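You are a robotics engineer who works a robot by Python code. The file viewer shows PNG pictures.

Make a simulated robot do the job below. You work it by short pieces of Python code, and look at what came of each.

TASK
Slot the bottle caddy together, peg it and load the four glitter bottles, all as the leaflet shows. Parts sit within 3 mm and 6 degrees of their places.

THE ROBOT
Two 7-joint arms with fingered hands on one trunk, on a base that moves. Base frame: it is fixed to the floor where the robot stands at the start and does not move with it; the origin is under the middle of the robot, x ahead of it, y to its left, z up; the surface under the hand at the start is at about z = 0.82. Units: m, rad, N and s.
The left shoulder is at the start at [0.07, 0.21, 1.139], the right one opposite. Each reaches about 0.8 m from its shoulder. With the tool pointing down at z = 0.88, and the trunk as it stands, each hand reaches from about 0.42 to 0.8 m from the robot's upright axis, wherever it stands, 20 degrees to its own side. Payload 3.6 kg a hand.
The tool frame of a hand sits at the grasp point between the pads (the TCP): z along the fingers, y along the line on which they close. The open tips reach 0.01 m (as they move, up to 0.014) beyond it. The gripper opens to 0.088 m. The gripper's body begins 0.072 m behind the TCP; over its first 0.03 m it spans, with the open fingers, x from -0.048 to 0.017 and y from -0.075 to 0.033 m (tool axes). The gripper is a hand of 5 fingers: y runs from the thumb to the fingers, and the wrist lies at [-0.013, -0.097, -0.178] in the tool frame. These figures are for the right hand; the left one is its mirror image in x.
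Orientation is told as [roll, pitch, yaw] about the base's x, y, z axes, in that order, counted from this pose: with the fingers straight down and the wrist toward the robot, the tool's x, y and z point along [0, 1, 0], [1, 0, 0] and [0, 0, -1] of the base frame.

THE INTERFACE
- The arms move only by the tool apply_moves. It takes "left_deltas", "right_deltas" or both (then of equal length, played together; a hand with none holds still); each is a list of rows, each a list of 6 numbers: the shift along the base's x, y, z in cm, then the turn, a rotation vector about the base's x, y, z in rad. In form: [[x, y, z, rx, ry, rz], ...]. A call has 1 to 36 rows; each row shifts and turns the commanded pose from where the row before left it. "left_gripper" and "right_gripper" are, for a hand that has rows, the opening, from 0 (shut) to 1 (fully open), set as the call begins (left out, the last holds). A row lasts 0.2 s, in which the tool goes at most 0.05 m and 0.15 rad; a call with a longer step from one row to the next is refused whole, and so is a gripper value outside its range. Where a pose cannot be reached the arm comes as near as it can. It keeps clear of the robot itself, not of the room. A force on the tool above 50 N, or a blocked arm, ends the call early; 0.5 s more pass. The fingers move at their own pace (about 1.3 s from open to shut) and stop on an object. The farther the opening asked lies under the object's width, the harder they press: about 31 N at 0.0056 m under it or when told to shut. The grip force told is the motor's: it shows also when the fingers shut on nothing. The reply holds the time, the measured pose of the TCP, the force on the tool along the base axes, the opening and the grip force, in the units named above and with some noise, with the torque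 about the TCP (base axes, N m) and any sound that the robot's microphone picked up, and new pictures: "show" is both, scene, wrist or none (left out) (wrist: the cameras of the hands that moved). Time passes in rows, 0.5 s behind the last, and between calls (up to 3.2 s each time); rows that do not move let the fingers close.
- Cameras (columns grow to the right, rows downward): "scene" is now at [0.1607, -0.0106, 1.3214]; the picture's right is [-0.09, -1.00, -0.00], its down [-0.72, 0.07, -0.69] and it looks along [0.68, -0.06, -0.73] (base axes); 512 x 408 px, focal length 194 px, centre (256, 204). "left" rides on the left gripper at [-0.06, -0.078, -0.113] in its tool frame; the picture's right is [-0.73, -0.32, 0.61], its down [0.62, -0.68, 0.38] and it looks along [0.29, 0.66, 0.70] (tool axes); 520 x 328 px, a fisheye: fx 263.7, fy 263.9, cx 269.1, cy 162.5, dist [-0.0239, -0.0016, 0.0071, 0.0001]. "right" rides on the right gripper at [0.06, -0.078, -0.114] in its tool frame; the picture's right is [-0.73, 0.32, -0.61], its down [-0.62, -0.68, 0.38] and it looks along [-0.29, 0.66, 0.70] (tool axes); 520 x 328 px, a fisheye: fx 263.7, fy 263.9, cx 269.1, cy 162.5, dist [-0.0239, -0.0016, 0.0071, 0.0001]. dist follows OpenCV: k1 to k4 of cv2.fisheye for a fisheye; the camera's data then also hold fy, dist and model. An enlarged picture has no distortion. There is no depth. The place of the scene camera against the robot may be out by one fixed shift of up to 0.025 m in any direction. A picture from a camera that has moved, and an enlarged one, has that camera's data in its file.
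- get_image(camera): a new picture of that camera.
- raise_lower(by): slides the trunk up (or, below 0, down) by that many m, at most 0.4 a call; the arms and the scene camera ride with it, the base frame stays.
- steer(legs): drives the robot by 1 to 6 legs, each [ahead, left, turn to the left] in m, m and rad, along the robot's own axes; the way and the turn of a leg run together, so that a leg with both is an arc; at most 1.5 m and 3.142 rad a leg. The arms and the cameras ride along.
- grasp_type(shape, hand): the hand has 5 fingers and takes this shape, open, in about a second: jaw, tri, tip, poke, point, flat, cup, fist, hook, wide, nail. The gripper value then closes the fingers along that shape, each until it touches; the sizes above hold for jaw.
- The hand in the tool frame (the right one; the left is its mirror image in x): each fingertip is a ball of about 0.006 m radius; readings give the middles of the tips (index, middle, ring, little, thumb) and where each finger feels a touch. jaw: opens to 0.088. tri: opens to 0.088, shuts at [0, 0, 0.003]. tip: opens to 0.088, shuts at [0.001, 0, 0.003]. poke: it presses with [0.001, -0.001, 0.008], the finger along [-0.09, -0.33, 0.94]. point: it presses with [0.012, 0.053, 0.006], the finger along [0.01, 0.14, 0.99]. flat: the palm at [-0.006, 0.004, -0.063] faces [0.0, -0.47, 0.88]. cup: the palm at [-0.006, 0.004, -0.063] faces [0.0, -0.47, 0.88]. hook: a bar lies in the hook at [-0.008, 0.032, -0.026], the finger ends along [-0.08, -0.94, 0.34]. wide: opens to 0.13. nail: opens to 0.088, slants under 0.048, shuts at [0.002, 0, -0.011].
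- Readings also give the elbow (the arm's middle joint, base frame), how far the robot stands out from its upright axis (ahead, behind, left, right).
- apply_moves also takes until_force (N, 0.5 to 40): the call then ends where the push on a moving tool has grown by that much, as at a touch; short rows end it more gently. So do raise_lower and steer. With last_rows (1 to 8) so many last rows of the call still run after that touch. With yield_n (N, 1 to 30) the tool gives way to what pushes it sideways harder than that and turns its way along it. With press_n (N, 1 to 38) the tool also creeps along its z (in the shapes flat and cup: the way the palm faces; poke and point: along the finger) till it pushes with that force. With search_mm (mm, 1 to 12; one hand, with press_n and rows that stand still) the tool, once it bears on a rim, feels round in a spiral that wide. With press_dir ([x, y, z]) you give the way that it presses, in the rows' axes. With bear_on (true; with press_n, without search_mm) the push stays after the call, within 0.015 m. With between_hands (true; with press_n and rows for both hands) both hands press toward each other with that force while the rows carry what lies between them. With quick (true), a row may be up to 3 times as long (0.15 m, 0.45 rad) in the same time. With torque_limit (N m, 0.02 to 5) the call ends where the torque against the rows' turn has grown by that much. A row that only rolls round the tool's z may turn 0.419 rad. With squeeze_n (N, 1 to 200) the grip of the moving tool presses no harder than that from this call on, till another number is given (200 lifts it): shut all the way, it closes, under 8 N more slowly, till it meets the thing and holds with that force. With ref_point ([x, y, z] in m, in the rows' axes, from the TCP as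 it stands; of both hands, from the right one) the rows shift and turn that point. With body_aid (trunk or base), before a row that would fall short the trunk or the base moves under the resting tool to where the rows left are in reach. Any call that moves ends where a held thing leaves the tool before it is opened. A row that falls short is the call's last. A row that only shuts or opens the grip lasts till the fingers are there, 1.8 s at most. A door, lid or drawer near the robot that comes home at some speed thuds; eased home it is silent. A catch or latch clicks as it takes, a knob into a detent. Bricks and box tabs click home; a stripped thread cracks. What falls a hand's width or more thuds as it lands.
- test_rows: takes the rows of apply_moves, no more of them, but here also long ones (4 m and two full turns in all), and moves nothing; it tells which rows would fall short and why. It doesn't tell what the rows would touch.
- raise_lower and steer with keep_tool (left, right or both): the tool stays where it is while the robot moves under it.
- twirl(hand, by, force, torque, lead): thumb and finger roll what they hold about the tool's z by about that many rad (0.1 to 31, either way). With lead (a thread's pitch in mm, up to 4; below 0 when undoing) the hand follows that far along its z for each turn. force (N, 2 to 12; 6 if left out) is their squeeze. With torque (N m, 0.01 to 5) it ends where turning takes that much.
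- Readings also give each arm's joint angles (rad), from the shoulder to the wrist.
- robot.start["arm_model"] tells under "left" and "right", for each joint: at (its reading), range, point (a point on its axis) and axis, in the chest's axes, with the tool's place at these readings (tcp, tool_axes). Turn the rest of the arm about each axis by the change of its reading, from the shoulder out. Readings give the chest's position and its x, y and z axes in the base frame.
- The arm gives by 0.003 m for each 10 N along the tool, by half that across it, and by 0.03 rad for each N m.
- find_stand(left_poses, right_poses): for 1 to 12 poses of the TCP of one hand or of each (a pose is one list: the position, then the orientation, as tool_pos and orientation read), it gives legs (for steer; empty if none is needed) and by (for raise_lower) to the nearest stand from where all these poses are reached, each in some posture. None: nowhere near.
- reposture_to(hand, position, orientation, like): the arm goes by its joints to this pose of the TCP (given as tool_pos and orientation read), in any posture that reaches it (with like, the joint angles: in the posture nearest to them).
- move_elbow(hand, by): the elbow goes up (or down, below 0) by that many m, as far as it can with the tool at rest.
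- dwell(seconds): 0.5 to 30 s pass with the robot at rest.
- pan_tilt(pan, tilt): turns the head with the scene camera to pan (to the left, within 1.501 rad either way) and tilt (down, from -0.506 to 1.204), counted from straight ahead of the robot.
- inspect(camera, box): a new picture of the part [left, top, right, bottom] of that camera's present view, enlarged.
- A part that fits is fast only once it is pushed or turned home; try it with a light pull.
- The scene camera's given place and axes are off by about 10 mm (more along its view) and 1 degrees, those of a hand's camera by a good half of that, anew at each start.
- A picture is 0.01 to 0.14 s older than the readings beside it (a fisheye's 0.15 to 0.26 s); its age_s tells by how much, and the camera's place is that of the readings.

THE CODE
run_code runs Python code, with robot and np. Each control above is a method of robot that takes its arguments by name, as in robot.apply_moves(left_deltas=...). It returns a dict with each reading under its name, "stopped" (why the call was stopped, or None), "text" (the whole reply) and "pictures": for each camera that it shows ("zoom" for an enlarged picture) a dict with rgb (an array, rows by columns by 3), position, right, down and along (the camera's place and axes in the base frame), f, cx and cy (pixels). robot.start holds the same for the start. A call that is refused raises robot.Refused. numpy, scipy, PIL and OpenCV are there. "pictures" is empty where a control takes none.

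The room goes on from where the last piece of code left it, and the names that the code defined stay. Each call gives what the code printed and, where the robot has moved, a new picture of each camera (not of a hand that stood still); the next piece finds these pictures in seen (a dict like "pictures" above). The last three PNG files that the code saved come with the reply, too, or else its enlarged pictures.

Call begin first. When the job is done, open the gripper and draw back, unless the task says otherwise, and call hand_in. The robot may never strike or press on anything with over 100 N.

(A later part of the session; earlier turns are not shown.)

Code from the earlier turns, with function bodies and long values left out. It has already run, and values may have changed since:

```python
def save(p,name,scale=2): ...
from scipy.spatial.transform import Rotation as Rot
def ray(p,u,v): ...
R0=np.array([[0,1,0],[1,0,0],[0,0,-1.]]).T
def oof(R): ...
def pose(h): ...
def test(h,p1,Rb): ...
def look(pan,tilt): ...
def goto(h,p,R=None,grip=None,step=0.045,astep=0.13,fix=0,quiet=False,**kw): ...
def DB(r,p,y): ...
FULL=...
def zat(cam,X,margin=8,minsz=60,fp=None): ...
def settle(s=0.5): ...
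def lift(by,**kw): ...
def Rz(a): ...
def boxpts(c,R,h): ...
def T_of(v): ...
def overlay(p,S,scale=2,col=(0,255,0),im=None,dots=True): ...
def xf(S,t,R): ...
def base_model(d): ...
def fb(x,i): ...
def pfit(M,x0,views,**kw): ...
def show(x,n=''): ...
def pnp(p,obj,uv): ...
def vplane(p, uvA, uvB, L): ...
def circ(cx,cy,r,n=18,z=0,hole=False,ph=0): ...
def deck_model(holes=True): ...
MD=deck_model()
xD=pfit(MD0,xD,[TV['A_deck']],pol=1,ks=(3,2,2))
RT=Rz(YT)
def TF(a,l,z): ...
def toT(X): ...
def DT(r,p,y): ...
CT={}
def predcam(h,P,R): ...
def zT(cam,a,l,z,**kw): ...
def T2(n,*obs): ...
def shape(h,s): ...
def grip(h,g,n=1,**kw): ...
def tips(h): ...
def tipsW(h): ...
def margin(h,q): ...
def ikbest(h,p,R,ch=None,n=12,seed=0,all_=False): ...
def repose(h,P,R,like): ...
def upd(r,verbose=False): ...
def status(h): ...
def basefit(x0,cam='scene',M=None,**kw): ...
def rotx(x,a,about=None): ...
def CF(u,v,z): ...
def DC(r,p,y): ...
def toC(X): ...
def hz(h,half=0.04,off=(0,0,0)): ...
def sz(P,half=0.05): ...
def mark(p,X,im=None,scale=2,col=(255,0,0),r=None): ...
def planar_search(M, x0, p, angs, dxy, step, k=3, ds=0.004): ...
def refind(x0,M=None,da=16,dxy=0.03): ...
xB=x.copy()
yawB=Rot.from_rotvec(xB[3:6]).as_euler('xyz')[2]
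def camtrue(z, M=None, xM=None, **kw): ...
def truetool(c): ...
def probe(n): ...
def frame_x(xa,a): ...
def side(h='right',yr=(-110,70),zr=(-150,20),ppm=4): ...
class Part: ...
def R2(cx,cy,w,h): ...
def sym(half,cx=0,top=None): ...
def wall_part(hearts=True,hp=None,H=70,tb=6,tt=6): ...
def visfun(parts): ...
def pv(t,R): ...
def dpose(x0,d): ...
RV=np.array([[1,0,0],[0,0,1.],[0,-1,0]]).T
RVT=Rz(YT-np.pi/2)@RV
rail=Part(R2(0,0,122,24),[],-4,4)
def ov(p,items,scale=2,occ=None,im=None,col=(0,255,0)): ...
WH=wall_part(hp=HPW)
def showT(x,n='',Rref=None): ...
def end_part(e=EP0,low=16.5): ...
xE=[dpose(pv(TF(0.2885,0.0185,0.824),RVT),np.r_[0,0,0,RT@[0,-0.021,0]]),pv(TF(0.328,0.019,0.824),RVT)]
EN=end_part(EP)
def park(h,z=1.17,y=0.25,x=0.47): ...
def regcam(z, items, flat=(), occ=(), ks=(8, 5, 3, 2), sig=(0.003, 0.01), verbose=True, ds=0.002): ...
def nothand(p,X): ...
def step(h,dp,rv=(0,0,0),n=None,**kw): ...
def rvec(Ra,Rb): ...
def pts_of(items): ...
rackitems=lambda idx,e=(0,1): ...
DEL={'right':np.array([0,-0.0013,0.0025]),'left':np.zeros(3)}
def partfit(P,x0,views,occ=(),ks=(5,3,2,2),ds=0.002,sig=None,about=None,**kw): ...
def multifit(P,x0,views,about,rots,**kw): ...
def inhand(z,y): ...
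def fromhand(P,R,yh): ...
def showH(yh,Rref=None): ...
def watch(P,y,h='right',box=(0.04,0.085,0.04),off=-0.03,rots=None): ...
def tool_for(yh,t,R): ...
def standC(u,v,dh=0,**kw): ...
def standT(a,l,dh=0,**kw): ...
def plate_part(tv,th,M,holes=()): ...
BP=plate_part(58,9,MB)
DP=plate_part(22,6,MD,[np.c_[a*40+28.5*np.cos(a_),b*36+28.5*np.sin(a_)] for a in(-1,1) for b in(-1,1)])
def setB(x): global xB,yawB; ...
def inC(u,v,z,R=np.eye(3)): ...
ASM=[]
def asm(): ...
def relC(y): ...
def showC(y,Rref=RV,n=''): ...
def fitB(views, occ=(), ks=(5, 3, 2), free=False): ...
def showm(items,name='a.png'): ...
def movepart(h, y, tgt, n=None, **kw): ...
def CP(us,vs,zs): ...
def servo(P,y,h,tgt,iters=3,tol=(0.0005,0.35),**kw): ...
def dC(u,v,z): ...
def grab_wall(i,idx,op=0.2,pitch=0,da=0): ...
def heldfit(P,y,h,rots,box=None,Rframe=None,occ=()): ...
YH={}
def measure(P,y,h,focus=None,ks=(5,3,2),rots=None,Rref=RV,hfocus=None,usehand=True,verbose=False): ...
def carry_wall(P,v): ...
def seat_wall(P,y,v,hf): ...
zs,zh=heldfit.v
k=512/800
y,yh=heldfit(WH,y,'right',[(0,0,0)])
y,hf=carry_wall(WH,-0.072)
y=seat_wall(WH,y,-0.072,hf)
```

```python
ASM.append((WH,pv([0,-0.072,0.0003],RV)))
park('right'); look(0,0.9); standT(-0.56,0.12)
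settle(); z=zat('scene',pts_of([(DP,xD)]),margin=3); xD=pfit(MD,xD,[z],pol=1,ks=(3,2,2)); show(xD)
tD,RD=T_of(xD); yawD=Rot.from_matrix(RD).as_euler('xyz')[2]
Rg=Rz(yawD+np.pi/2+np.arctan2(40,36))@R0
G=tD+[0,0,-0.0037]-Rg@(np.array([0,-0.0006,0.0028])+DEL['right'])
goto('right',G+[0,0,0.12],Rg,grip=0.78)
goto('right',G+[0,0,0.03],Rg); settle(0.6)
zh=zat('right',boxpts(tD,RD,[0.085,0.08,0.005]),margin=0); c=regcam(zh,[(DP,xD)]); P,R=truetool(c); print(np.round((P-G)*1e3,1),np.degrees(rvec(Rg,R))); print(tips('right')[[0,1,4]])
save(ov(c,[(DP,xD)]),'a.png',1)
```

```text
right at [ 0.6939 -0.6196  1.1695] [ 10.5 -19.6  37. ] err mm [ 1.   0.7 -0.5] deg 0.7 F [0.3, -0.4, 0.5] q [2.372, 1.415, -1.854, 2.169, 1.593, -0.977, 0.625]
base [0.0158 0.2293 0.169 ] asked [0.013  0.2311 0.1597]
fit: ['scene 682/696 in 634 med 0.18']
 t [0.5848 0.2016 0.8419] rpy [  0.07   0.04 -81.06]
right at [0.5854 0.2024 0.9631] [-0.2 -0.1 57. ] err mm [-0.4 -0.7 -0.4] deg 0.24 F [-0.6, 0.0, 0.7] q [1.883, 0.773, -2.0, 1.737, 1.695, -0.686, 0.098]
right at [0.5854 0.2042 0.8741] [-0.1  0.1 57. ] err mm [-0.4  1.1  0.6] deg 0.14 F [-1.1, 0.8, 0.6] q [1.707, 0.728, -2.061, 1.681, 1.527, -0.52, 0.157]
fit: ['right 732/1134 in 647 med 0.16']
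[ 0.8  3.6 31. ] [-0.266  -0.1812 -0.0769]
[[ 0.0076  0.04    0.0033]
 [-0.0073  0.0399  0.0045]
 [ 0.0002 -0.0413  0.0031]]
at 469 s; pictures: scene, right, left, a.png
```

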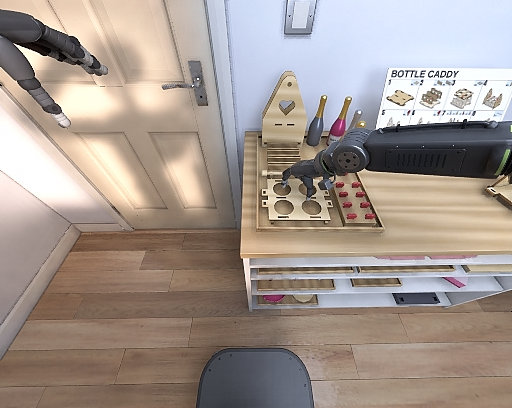

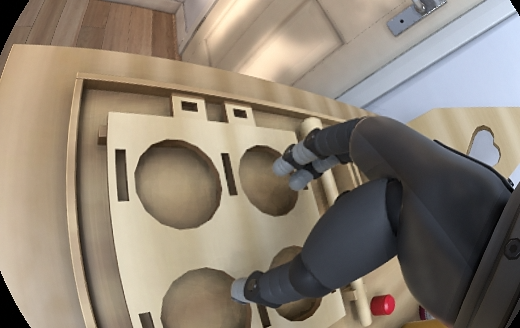

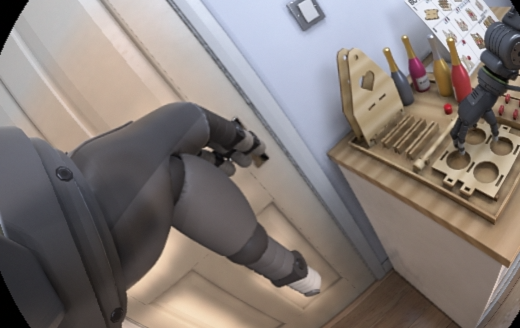

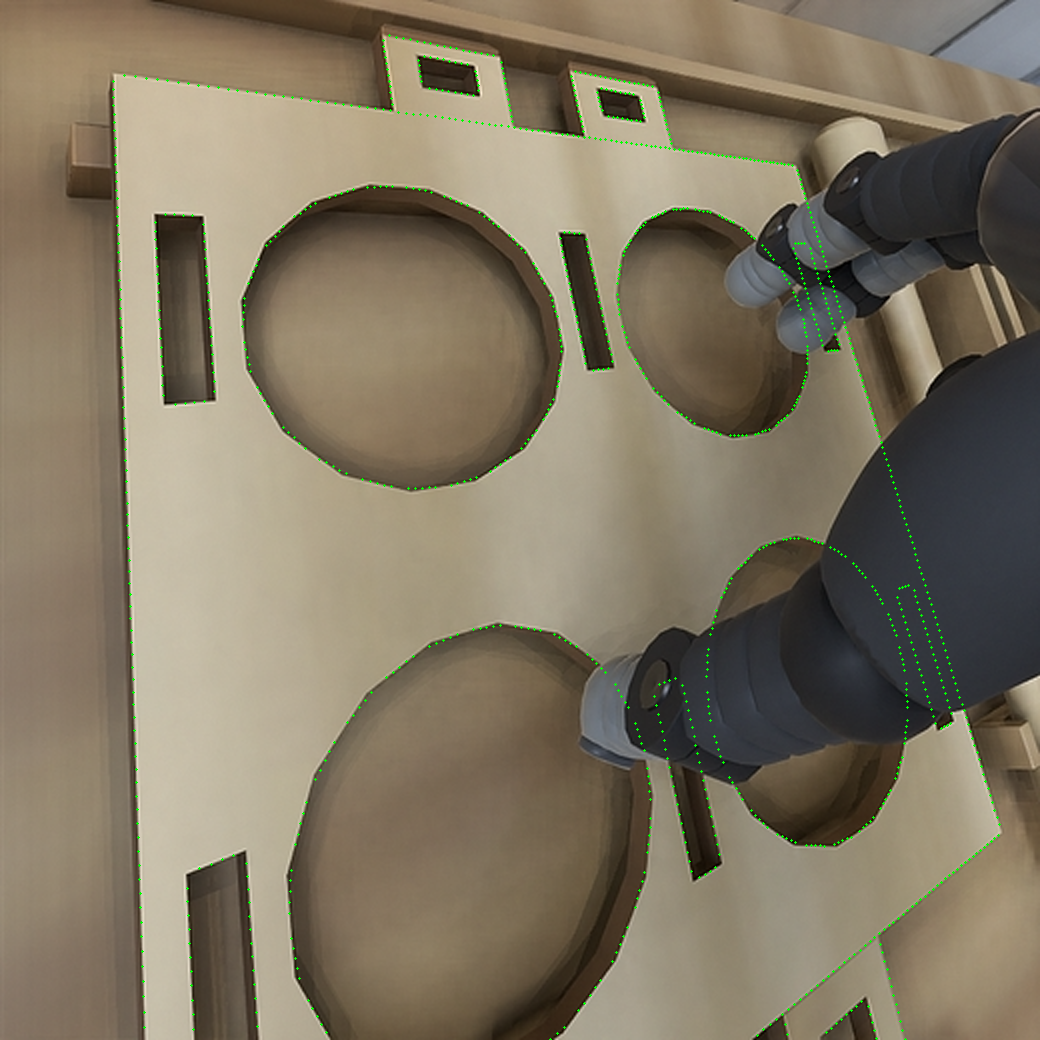

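```python
def locate(h,items,box,**kw):
    zh=zat(h,box,margin=0); c=regcam(zh,items,**kw); locate.c=c; return truetool(c)
boxD=boxpts(tD,RD,[0.085,0.08,0.005])
step('right',(G-P)*[1,1,0]); step('right',[0,0,G[2]-P[2]],n=10,until_force=4); settle(0.6)
P,R=locate('right',[(DP,xD)],boxD); print(np.round((P-G)*1e3,1))
if np.linalg.norm(P-G)>0.0009:
    step('right',G-P); settle(0.6); P,R=locate('right',[(DP,xD)],boxD); print(np.round((P-G)*1e3,1))
grip('right',0.0,squeeze_n=8); settle(1.0); status('right'); print(np.round(tips('right')[[0,1,4]]*1e3,1).tolist())
step('right',[0,0,0.012],n=6,until_force=5); settle(1.0); status('right')
y,YH['right']=heldfit(DP,dpose(xD,np.r_[0,0,0.012,0,0,0]),'right',[(0,0,0)],box=boxD); show(y)
```

```text
fit: ['right 678/1134 in 604 med 0.13']
[-0.3 -0.1 -0.4]
right pos [0.5847 0.2019 0.8434] ori [-0.1 -0.1 57. ] F [0.29, -0.01, -0.06] T [-0.01, 0.02, 0.0] gap 0.0468 grip 7.8 touch [[0.0091, 0.0238, 0.0043], [-0.0086, 0.0236, 0.0023], None, None, [0.0001, -0.0277, 0.0035]]
[[7.0, 27.3, 3.5], [-6.8, 27.6, 3.3], [-0.1, -32.8, 2.7]]
right pos [0.5855 0.201  0.8563] ori [-0.1  0.1 57. ] F [-0.11, 0.06, -0.57] T [0.02, 0.02, -0.02] gap 0.0468 grip 8.1 touch [[0.0088, 0.0235, 0.0044], [-0.0086, 0.0241, 0.0031], None, None, [-0.0003, -0.0274, 0.0032]]
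fit: ['right 268/1134 in 161 med 0.42', 'scene 810/1134 in 598 med 0.32']
fit: ['right 661/1134 in 582 med 0.15']
in hand [-0.1 -4.2  1.1] [84.19 37.23 37.58]
 t [0.582  0.1977 0.8532] rpy [  0.3   -0.32 -80.9 ]
at 479 s; pictures: scene, right, a.png
```

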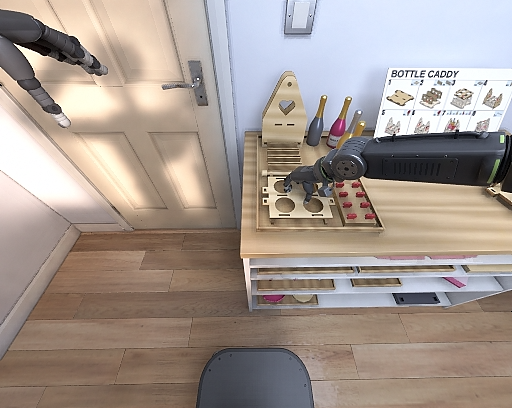

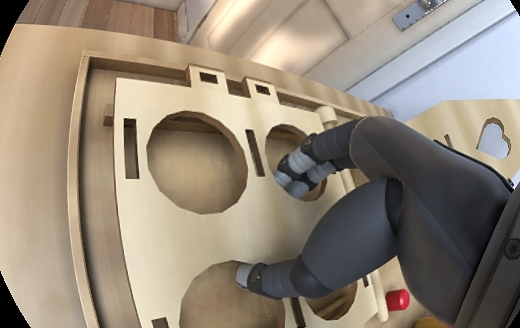

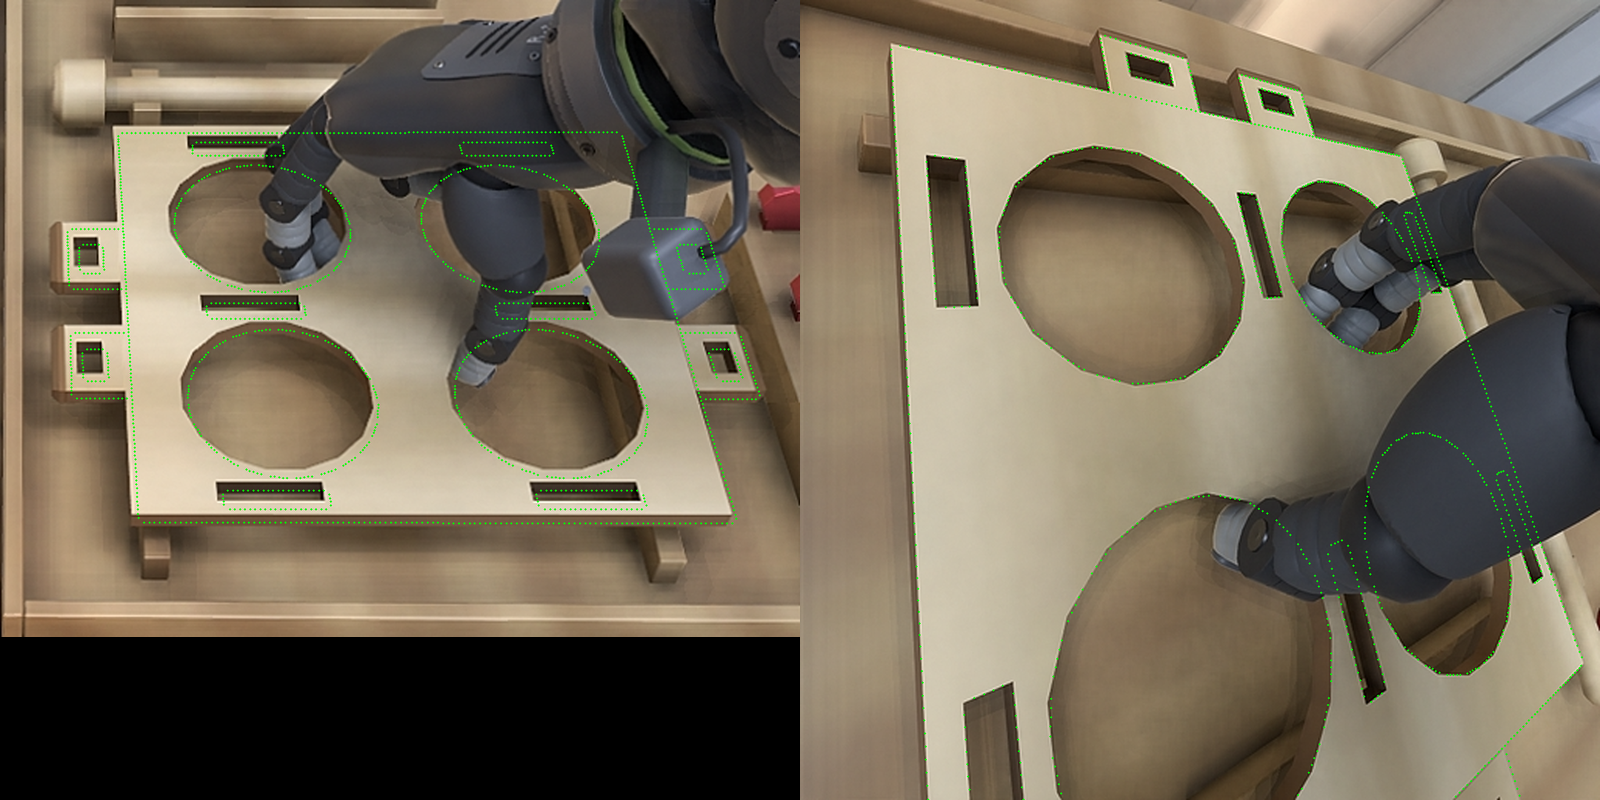

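```python
step('right',RT@[-0.02,0,0.20],n=10); status('right')
standC(-0.12,-0.56); look(-0.2,0.8); settle(); status('right')
fitB([zat('scene',pts_of(asm()),margin=2)],occ=[(DP,fromhand(*pose('right'),YH['right']))])
tgt=inC(0,0,0.076+0.08); p,R=tool_for(YH['right'],*T_of(tgt)); print(test('right',p,R)['text'][:60])
goto('right',p,R,step=0.025,astep=0.06)
tgt=inC(0,0,0.076+0.03); p,R=tool_for(YH['right'],*T_of(tgt)); goto('right',p,R,step=0.02); settle(0.7)
I3=np.eye(3)
hfD=np.r_[CP((-0.105,0.06),(-0.08,0.06),(0.08,)),CP((-0.105,0.06),(-0.08,),(0.0,))]
y=measure(DP,tgt,'right',hfocus=hfD,ks=(8,5,3,2),Rref=I3); showm([(DP,y)])
```

```text
right pos [0.5647 0.1987 1.0561] ori [-0.1  0.1 57. ] F [-0.2, 0.2, -0.6] T [0.0, 0.0, 0.04] gap 0.0467 grip 8.2 touch [[0.0099, 0.0241, 0.0042], [-0.0097, 0.0242, 0.0031], None, None, [-0.0002, -0.0281, 0.0036]]
edge clearance 0.41
base [ 0.124  -0.5991  0.364 ] asked [ 0.1325 -0.6061  0.3684]
right pos [ 0.6708 -0.5239  1.0549] ori [-0.1  0.1 68.4] F [0.04, -0.14, -0.92] T [-0.02, 0.01, 0.01] gap 0.0468 grip 7.3 touch [[0.0093, 0.0238, 0.0029], [-0.0093, 0.024, 0.004], None, None, [0.0008, -0.0282, 0.0033]]
fit: ['scene 1437/2619 in 1279 med 0.26']
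caddy moved [-0.14  0.  ] mm -0.03 deg
every row is in reach
right fingertips at the last pose, as 
right at [ 0.699  -0.5129  0.9998] [ 0.2 -0.1 69. ] err mm [-0.4 -0.5  2. ] deg 0.06 F [-0.2, 0.1, -1.4] q [1.866, 0.775, -1.861, 1.672, 1.761, -0.82, 0.021]
right at [ 0.7001 -0.5125  0.9471] [ 0.4 -0.3 68.9] err mm [ 0.7 -0.1 -0.7] deg 0.32 F [-0.7, -0.1, -0.8] q [1.785, 0.77, -1.916, 1.679, 1.686, -0.71, 0.038]
fit: ['scene 1118/2628 in 996 med 0.22']
caddy moved [ 0.15 -0.  ] mm -0.07 deg
fit: ['right 391/2625 in 227 med 0.54']
fit: ['scene 913/1134 in 668 med 0.37', 'right 326/1134 in 223 med 0.43']
 uvz [ -1.43  -1.01 108.24] rot(u,v,z) [-1.71  1.69 -0.17]
at 491 s; pictures: scene, right, left, a.png
```

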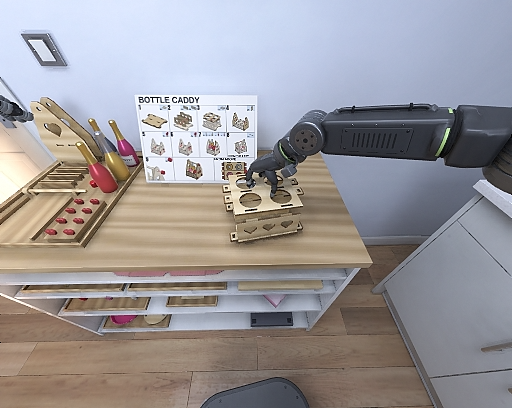

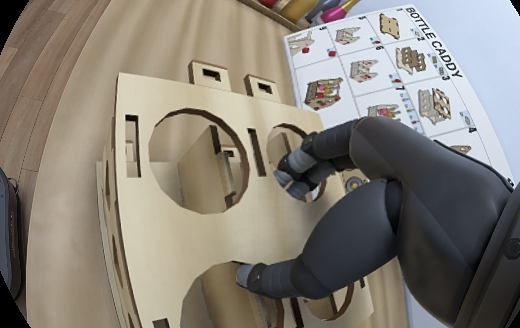

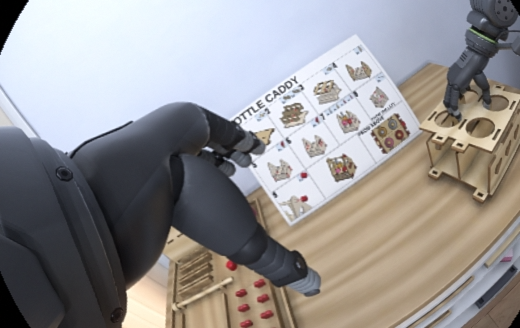

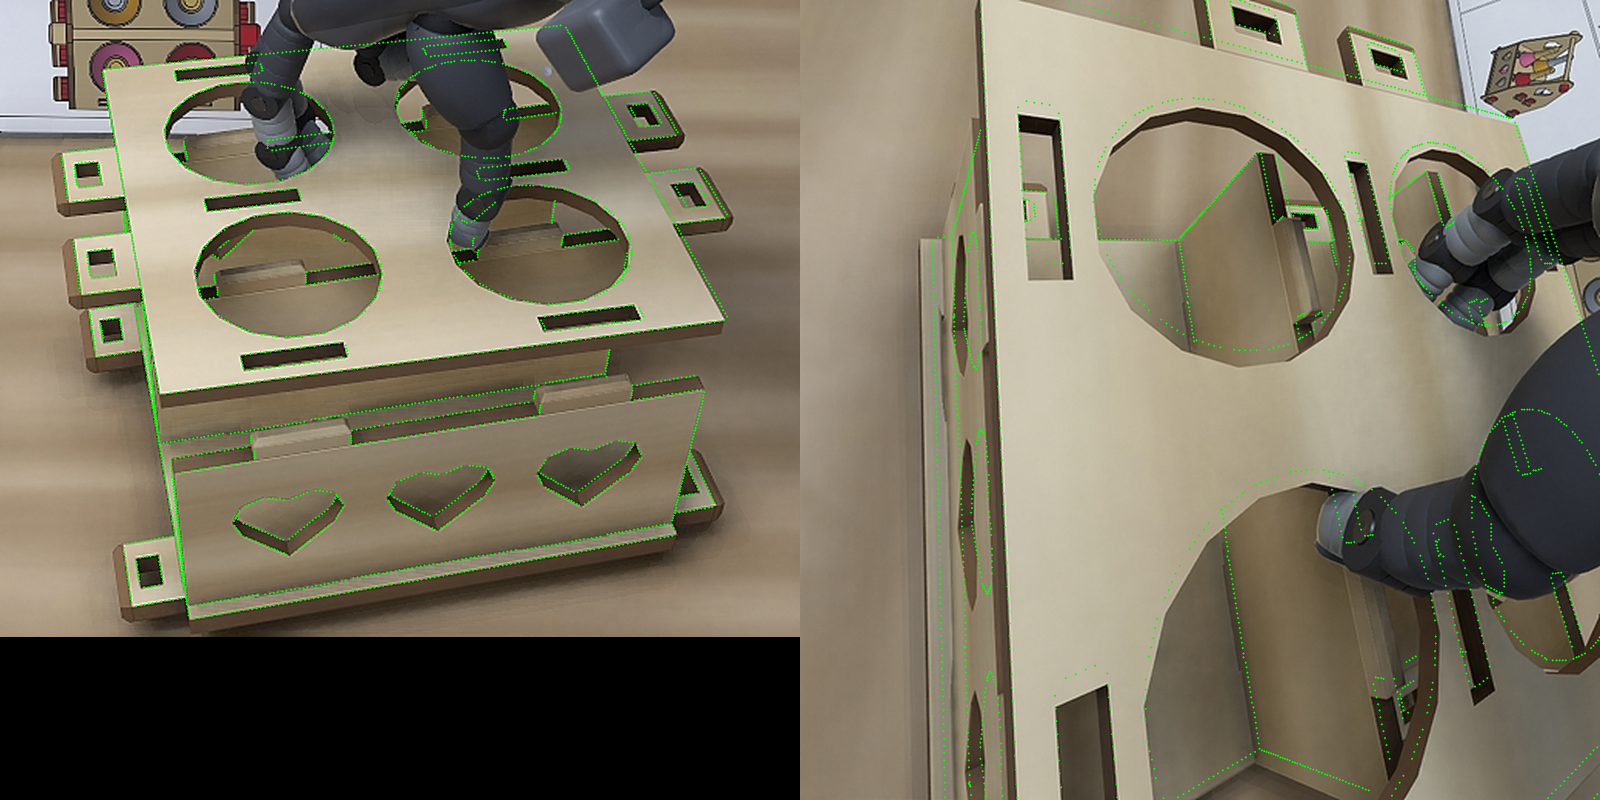

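```python
def viewpose(h,cpos,target,pix=None,Rnat=None,spin=0):
    pix=pix or ((370,150) if h=='left' else (170,165))
    p=dict(FULL[h]); p.update(position=np.zeros(3),right=[1,0,0],down=[0,1,0],along=[0,0,1]); dt=CT[h][1]@ray(p,*pix)[1]
    d=np.array(target)-cpos; d/=np.linalg.norm(d)
    Rnat=DB(-20 if h=='left' else 20,-25,0) if Rnat is None else Rnat
    a=Rnat@dt; ax=np.cross(a,d); ang=np.arctan2(np.linalg.norm(ax),a@d)
    R=Rot.from_rotvec(d*np.radians(spin)).as_matrix()@Rot.from_rotvec(ax/np.linalg.norm(ax)*ang).as_matrix()@Rnat
    return cpos-R@CT[h][0],R
shape('left','tip'); grip('left',0.3)
P,R=viewpose('left',CF(-0.30,-0.10,1.0),CF(-0.03,0,0.90)); print(toC(P),np.degrees(oof(Rz(-yawB-np.pi/2)@R)),toT(P),test('left',P,R)['text'])
```

```text
[-0.2029 -0.0093  0.9218] [-44.1191 -24.3276 -28.6068] [-0.0533 -0.5302  0.9218] every row is in reach
left fingertips at the last pose, as now bent (base frame): [[0.634, -0.334, 0.928], [0.608, -0.296, 0.942], [0.61, -0.281, 0.936], [0.611, -0.271, 0.934], [0.599, -0.329, 0.912]]
at 494 s; pictures: scene, left
```

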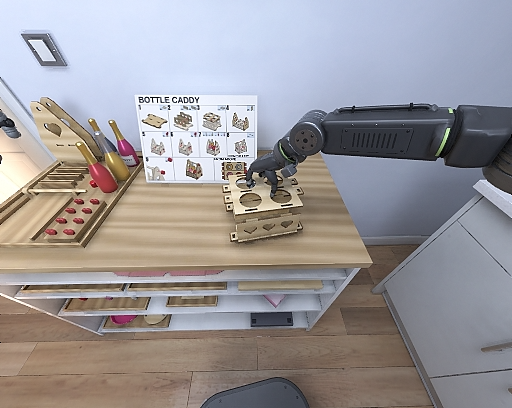

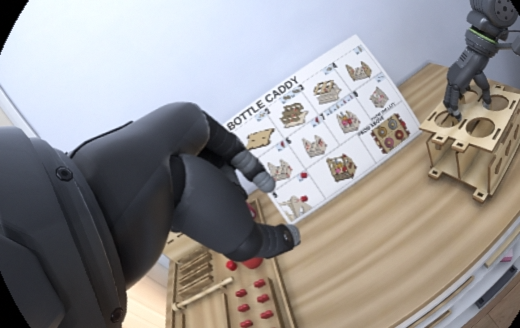

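```python
goto('left',P+[0,0,0.08],R); goto('left',P,R); settle(0.7)
def measure2(P,y,obs,focus=None,ofocus=None,ks=(8,5,3,2),Rref=RV,sig=None):
    pts=np.r_[pts_of([(P,y)]),pts_of([(BP,xB)])] if focus is None else focus
    zs=zat('scene',pts,margin=2); fitB([zs],occ=[(P,y)])
    V=[zs]
    for h in obs:
        zh=zat(h,pts if ofocus is None else ofocus,margin=2); V.append(regcam(zh,asm(),occ=[(P,y)]))
    y=partfit(P,y,V,occ=asm(),ks=ks,sig=sig); showC(y,Rref); measure.v=V; return y
y=measure2(DP,y,['left'],Rref=I3); showm([(DP,y)])
```

```text
left at [ 0.6167 -0.3313  1.0023] [-44.2 -24.2  -7.4] err mm [ 0.1 -1.1  0.5] deg 0.24 F [0.0, -0.1, -0.1] q [0.972, 0.859, -0.958, 1.723, 1.923, -0.602, -0.01]
left at [ 0.6174 -0.3291  0.9222] [-43.9 -24.5  -7.6] err mm [0.8 1.1 0.4] deg 0.26 F [-0.4, -0.1, -0.9] q [0.798, 0.798, -0.93, 1.623, 2.002, -0.565, -0.279]
fit: ['scene 1163/2630 in 1033 med 0.23']
caddy moved [-0.13  0.01] mm 0.01 deg
fit: ['left 1364/2627 in 1110 med 0.31']
fit: ['scene 911/1134 in 881 med 0.19', 'left 809/1134 in 778 med 0.17']
 uvz [ -1.29   1.62 105.62] rot(u,v,z) [-1.69  1.71  0.11]
at 497 s; pictures: scene, left, a.png
```

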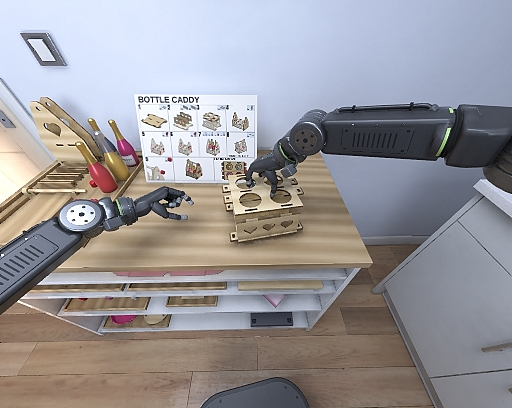

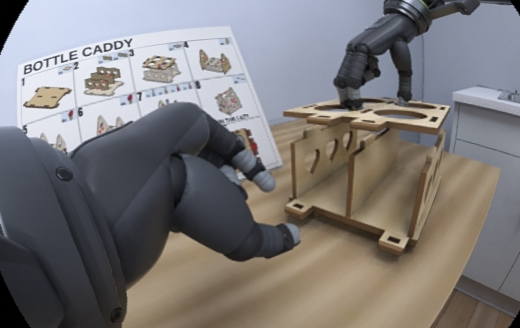

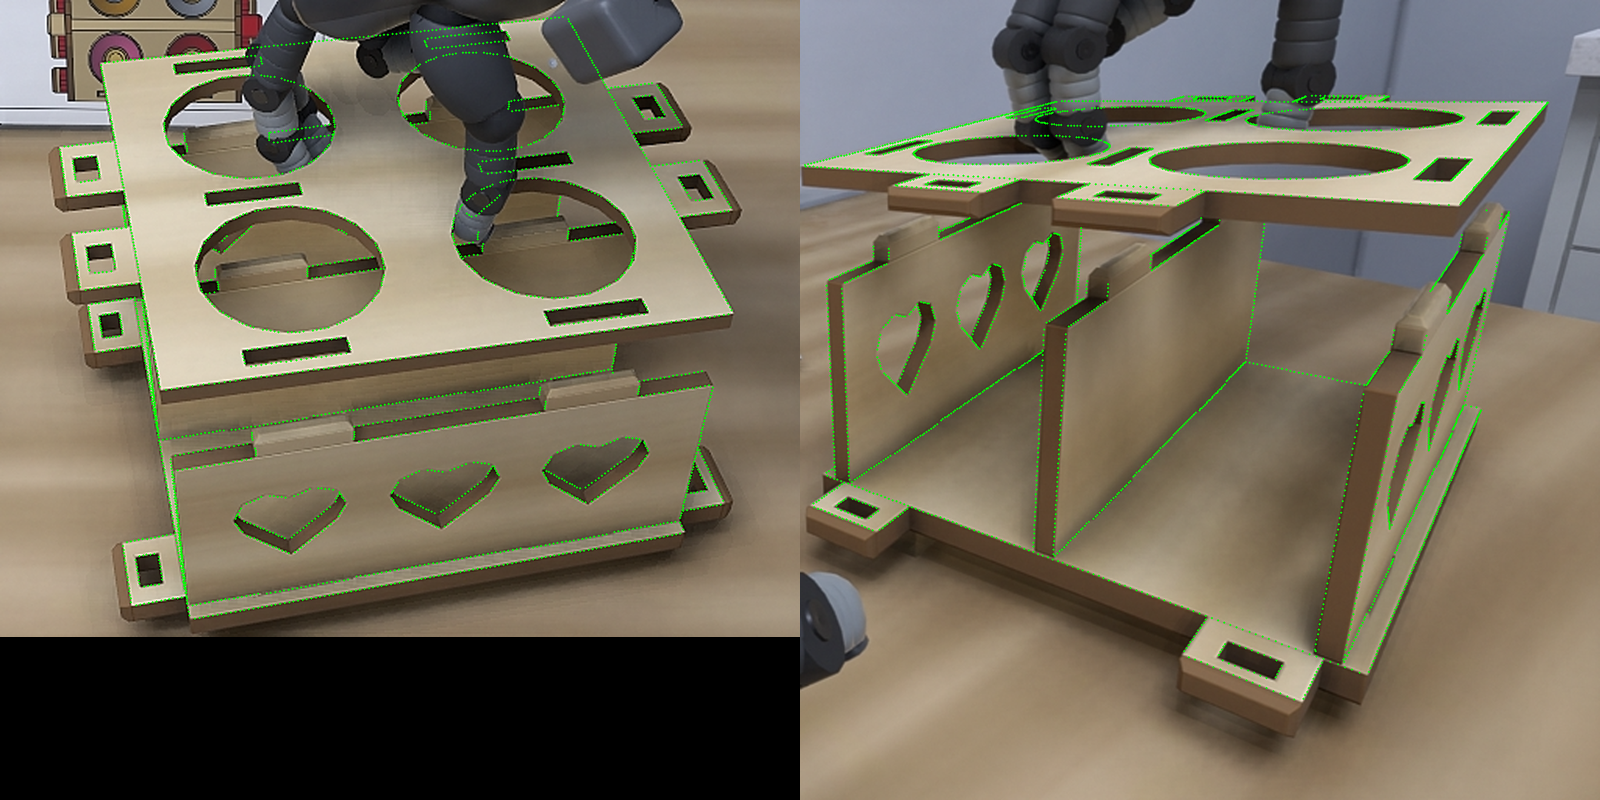

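```python
def servo2(P,y,h,tgt,obs,iters=3,tol=(0.0005,0.35),Rref=RV,**kw):
    for i in range(iters):
        movepart(h,y,tgt()); settle(0.8); y=measure2(P,tgt(),obs,Rref=Rref,**kw); T=tgt()
        e=T_of(y)[0]-T_of(T)[0]; a=np.degrees(np.linalg.norm(rvec(T_of(y)[1],T_of(T)[1])))
        if np.linalg.norm(e[:2])<tol[0] and abs(e[2])<0.001 and a<tol[1]: break
    return y
y=servo2(DP,y,'right',lambda:inC(0,0,0.089),['left'],Rref=I3); showm([(DP,y)])
```

```text
fit: ['scene 868/2627 in 777 med 0.21']
caddy moved [-0.02  0.02] mm 0.03 deg
fit: ['left 1165/2625 in 952 med 0.30']
fit: ['scene 853/1134 in 827 med 0.18', 'left 801/1134 in 779 med 0.17']
 uvz [ 0.04  0.42 89.34] rot(u,v,z) [-0.09 -0.1   0.1 ]
at 499 s; pictures: scene, right, a.png
```

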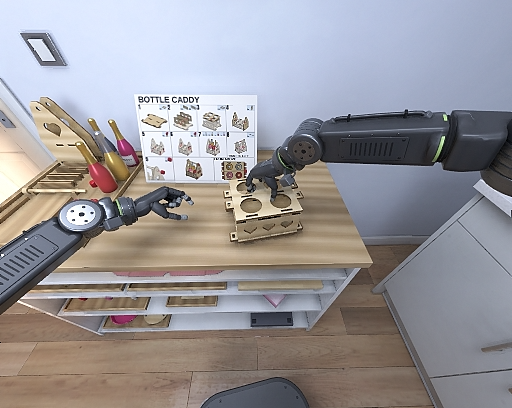

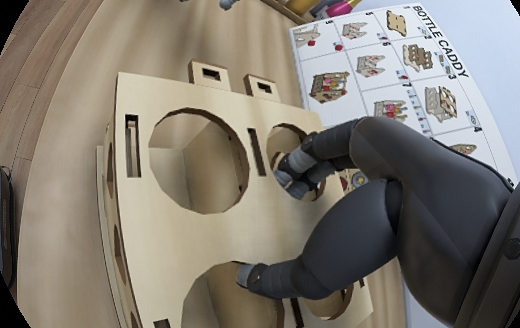

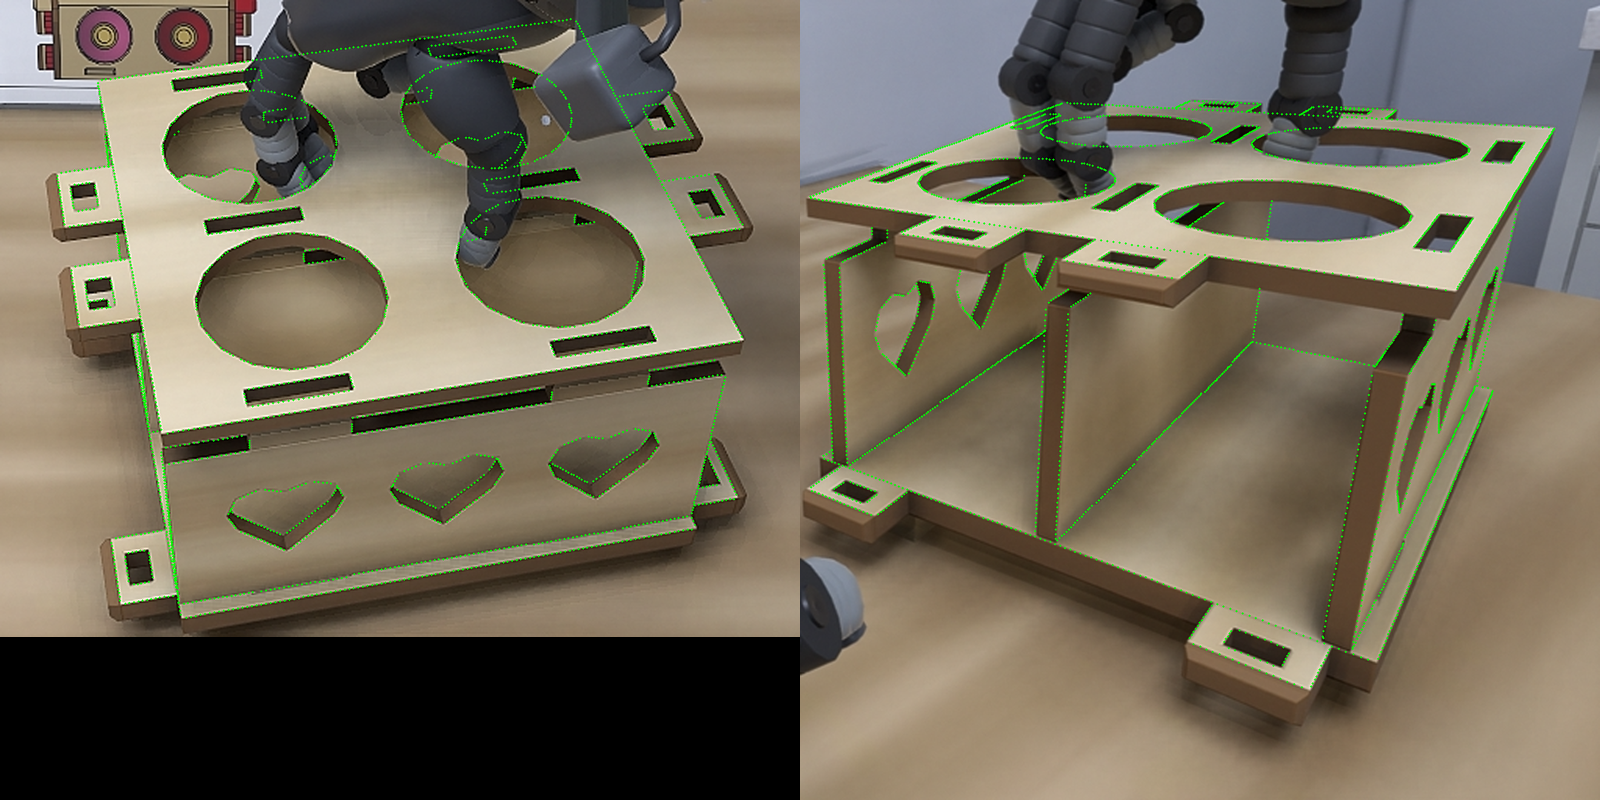

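```python
step('right',dC(0,-0.0004,-0.0135),n=14,until_force=3); settle(0.8); status('right')
y=measure2(DP,inC(0,0,0.077),['left'],Rref=I3); showm([(DP,y)])
```

```text
right pos [ 0.6981 -0.5139  0.9162] ori [-2.1  0.1 68.8] F [0.18, -0.42, 0.55] T [0.04, 0.03, 0.04] gap 0.0487 grip 8.1 touch [[0.0086, 0.0239, 0.0037], [-0.0087, 0.0241, 0.0034], None, None, [0.0, -0.0279, 0.0028]]
fit: ['scene 823/2621 in 700 med 0.33']
caddy moved [0.34 0.03] mm 0.04 deg
fit: ['left 919/2622 in 739 med 0.35']
fit: ['scene 842/1134 in 746 med 0.30', 'left 752/1134 in 708 med 0.22']
 uvz [-0.01  0.35 76.6 ] rot(u,v,z) [ 0.2  -0.22  0.19]
at 503 s; pictures: scene, right, a.png
```

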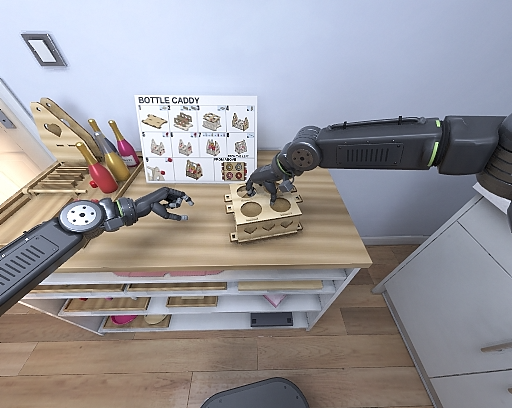

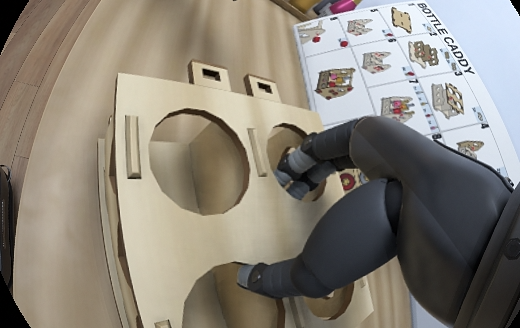

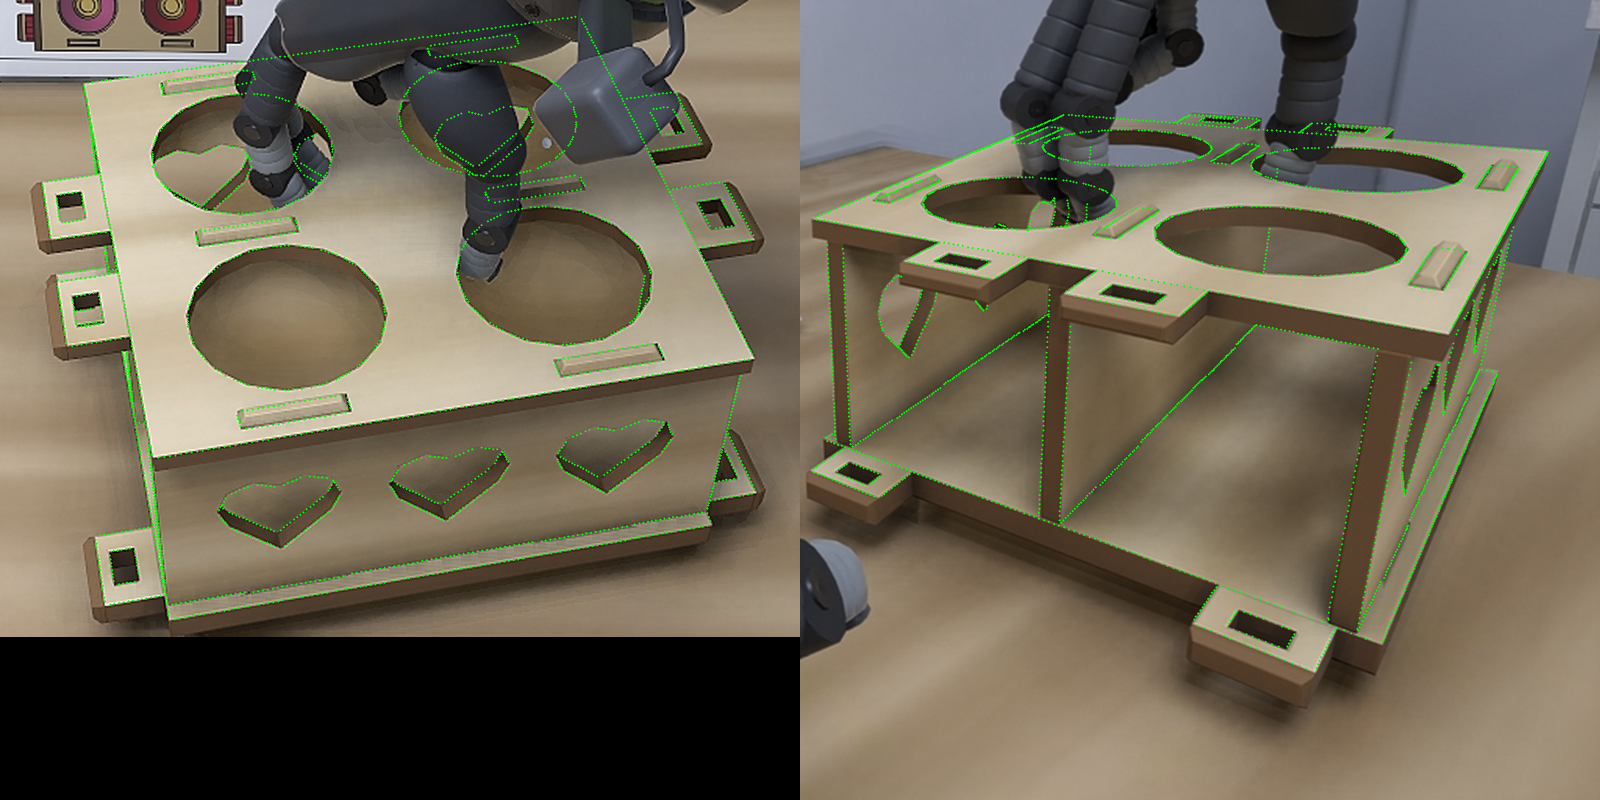

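```python
grip('right',0.75); settle(0.5); step('right',[0,0,0.035],n=5,until_force=4)
grip('right',0.12,squeeze_n=200); 
step('right',[0,0,-0.022],n=6,until_force=4); step('right',[0,0,-0.012],n=12,until_force=8); settle(0.5); status('right')
step('right',[0,0,0.06],n=4); goto('right',CF(0.16,-0.03,1.04),DC(10,-15,30)); settle(0.6)
y=measure2(DP,inC(0,0,0.0763),['left'],Rref=I3,ks=(3,2,2)); showm([(DP,y)])
```

```text
>> stopped in row 6 (right hand): the force on the tool changed by as much as was asked
right pos [ 0.6991 -0.5144  0.93  ] ori [-2.2 -0.1 68.8] F [0.24, -0.42, 1.87] T [0.03, 0.0, 0.0] gap 0.0111 grip 0.1 touch [[0.0104, 0.0113, 0.0104], None, None, None, None]
right at [ 0.7292 -0.6786  1.0384] [ 10.  -15.1  51. ] err mm [ 1.3 -2.2 -1.6] deg 0.15 F [-0.7, -0.7, 0.8] q [1.941, 1.328, -1.855, 1.813, 1.95, -0.73, -0.136]
fit: ['scene 923/2613 in 835 med 0.20']
caddy moved [-0.19 -0.17] mm -0.01 deg
fit: ['left 955/2617 in 851 med 0.18']
fit: ['scene 1122/1134 in 988 med 0.29', 'left 891/1134 in 809 med 0.27']
 uvz [-0.02 -0.06 76.45] rot(u,v,z) [ 0.07 -0.14  0.15]
at 516 s; pictures: scene, right, a.png
```

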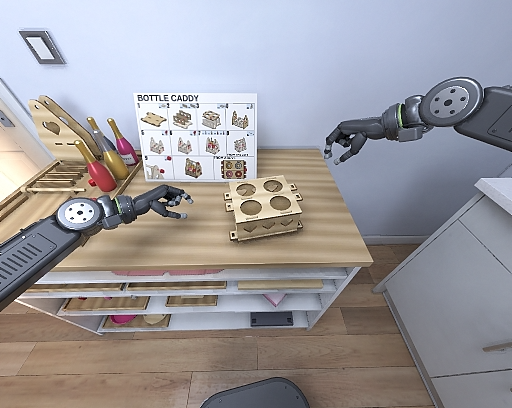

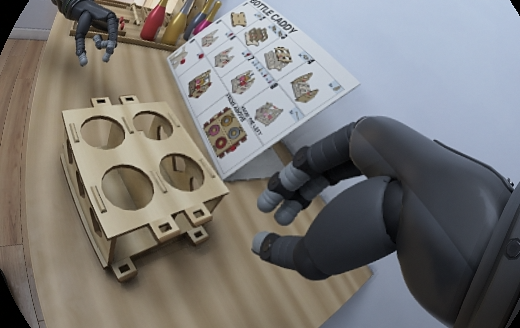

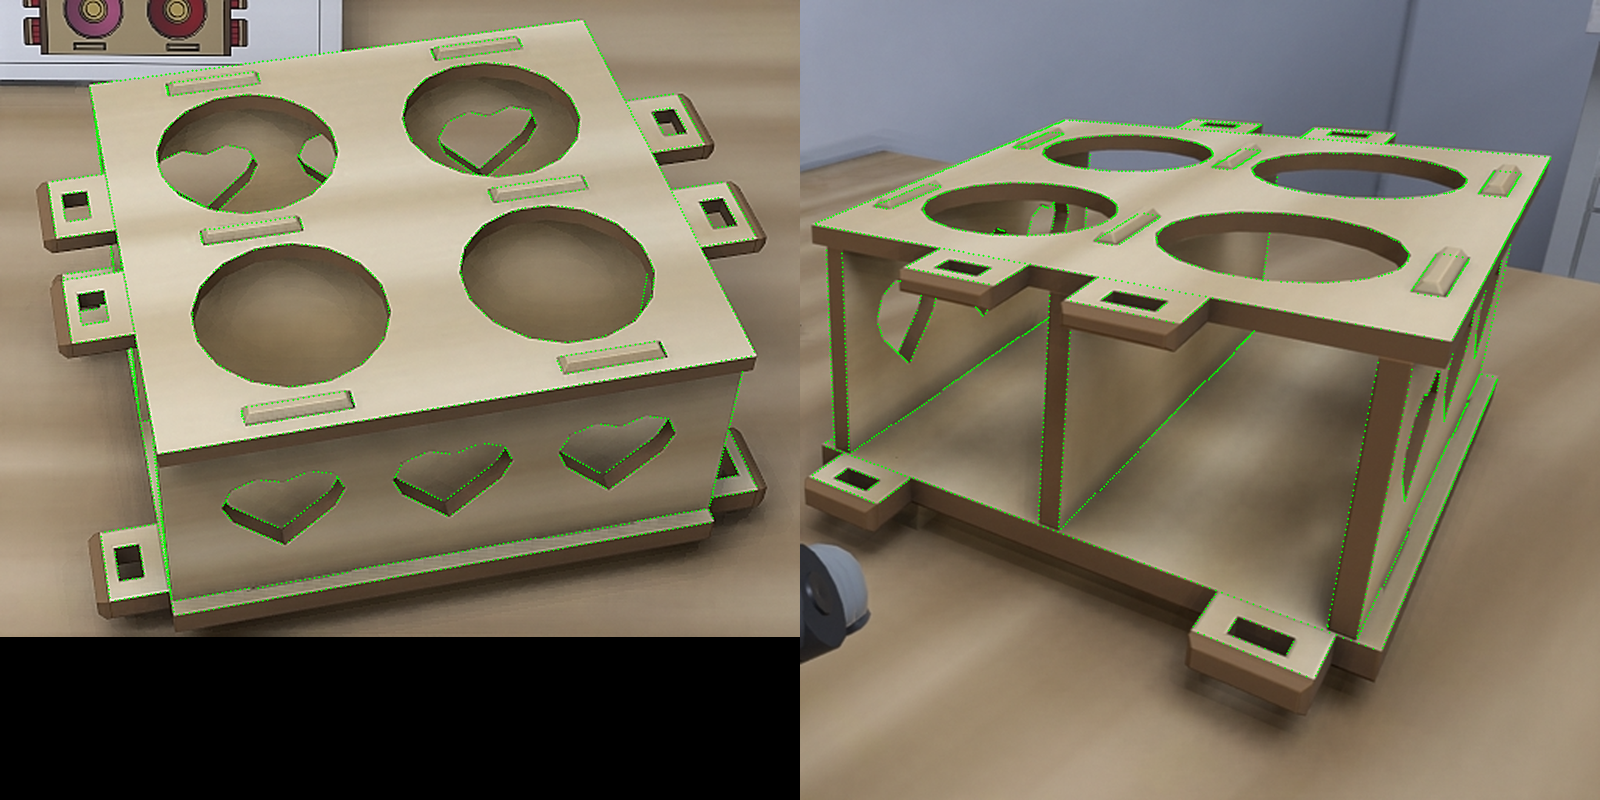

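```python
ASM.append((DP,pv([0,0,0.0764],I3)))
P,R=pose('left'); goto('left',P+[0,0,0.12],R); park('left'); park('right'); lift(0.08); look(0,0.7)
standT(-0.45,0.14); settle()
z=zat('scene',pts_of([(EN,xE[0])]),margin=3)
xE[0]=partfit(EN,xE[0],[z],occ=[(rail,pv(TF(0.278,0.0195,0.835),RVT))],ks=(3,2,2)); showT(xE[0]); save(ov(z,[(EN,xE[0])]),'a.png',1)
top=xf(np.array([0,0.2488,0]),*T_of(xE[0])); print(toT(top))
print(test('right',TF(0.285,0.019,1.07),DT(0,0,0))['text'])
```

```text
left at [ 0.6168 -0.3314  1.0421] [-43.9 -24.4  -7.6] err mm [-0.8 -1.8  0.1] deg 0.2 F [0.7, -0.5, 0.0] q [1.07, 0.873, -0.967, 1.744, 1.904, -0.639, 0.091]
left at [ 0.4744 -0.1972  1.1688] [ -9.9 -20.3   5.7] err mm [ 0.2  0.9 -1.2] deg 0.33 F [0.7, 0.4, -0.1] q [1.482, 1.374, -0.873, 2.157, 1.511, -1.147, 0.62]
right at [ 0.6511 -0.6642  1.1701] [ 10.  -20.2  36.2] err mm [-1.   1.1  0.1] deg 0.38 F [0.2, -0.1, 0.5] q [2.203, 1.403, -1.662, 2.159, 1.574, -1.007, 0.632]
base [0.1171 0.2761 0.158 ] asked [0.1184 0.2683 0.1597]
fit: ['scene 780/1200 in 658 med 0.21']
 [285.3  18.8 825. ] rot(a,l,z) deg [ 0.02  0.1  -0.36]
[0.2858 0.0187 1.0738]
every row is in reach
right fingertips at the last pose, as now bent (base frame): [[0.873, 0.276, 1.066], [0.875, 0.262, 1.066], [0.861, 0.245, 1.117], [0.861, 0.236, 1.122], [0.852, 0.265, 1.068]]
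at 529 s; pictures: scene, right, left, a.png
```

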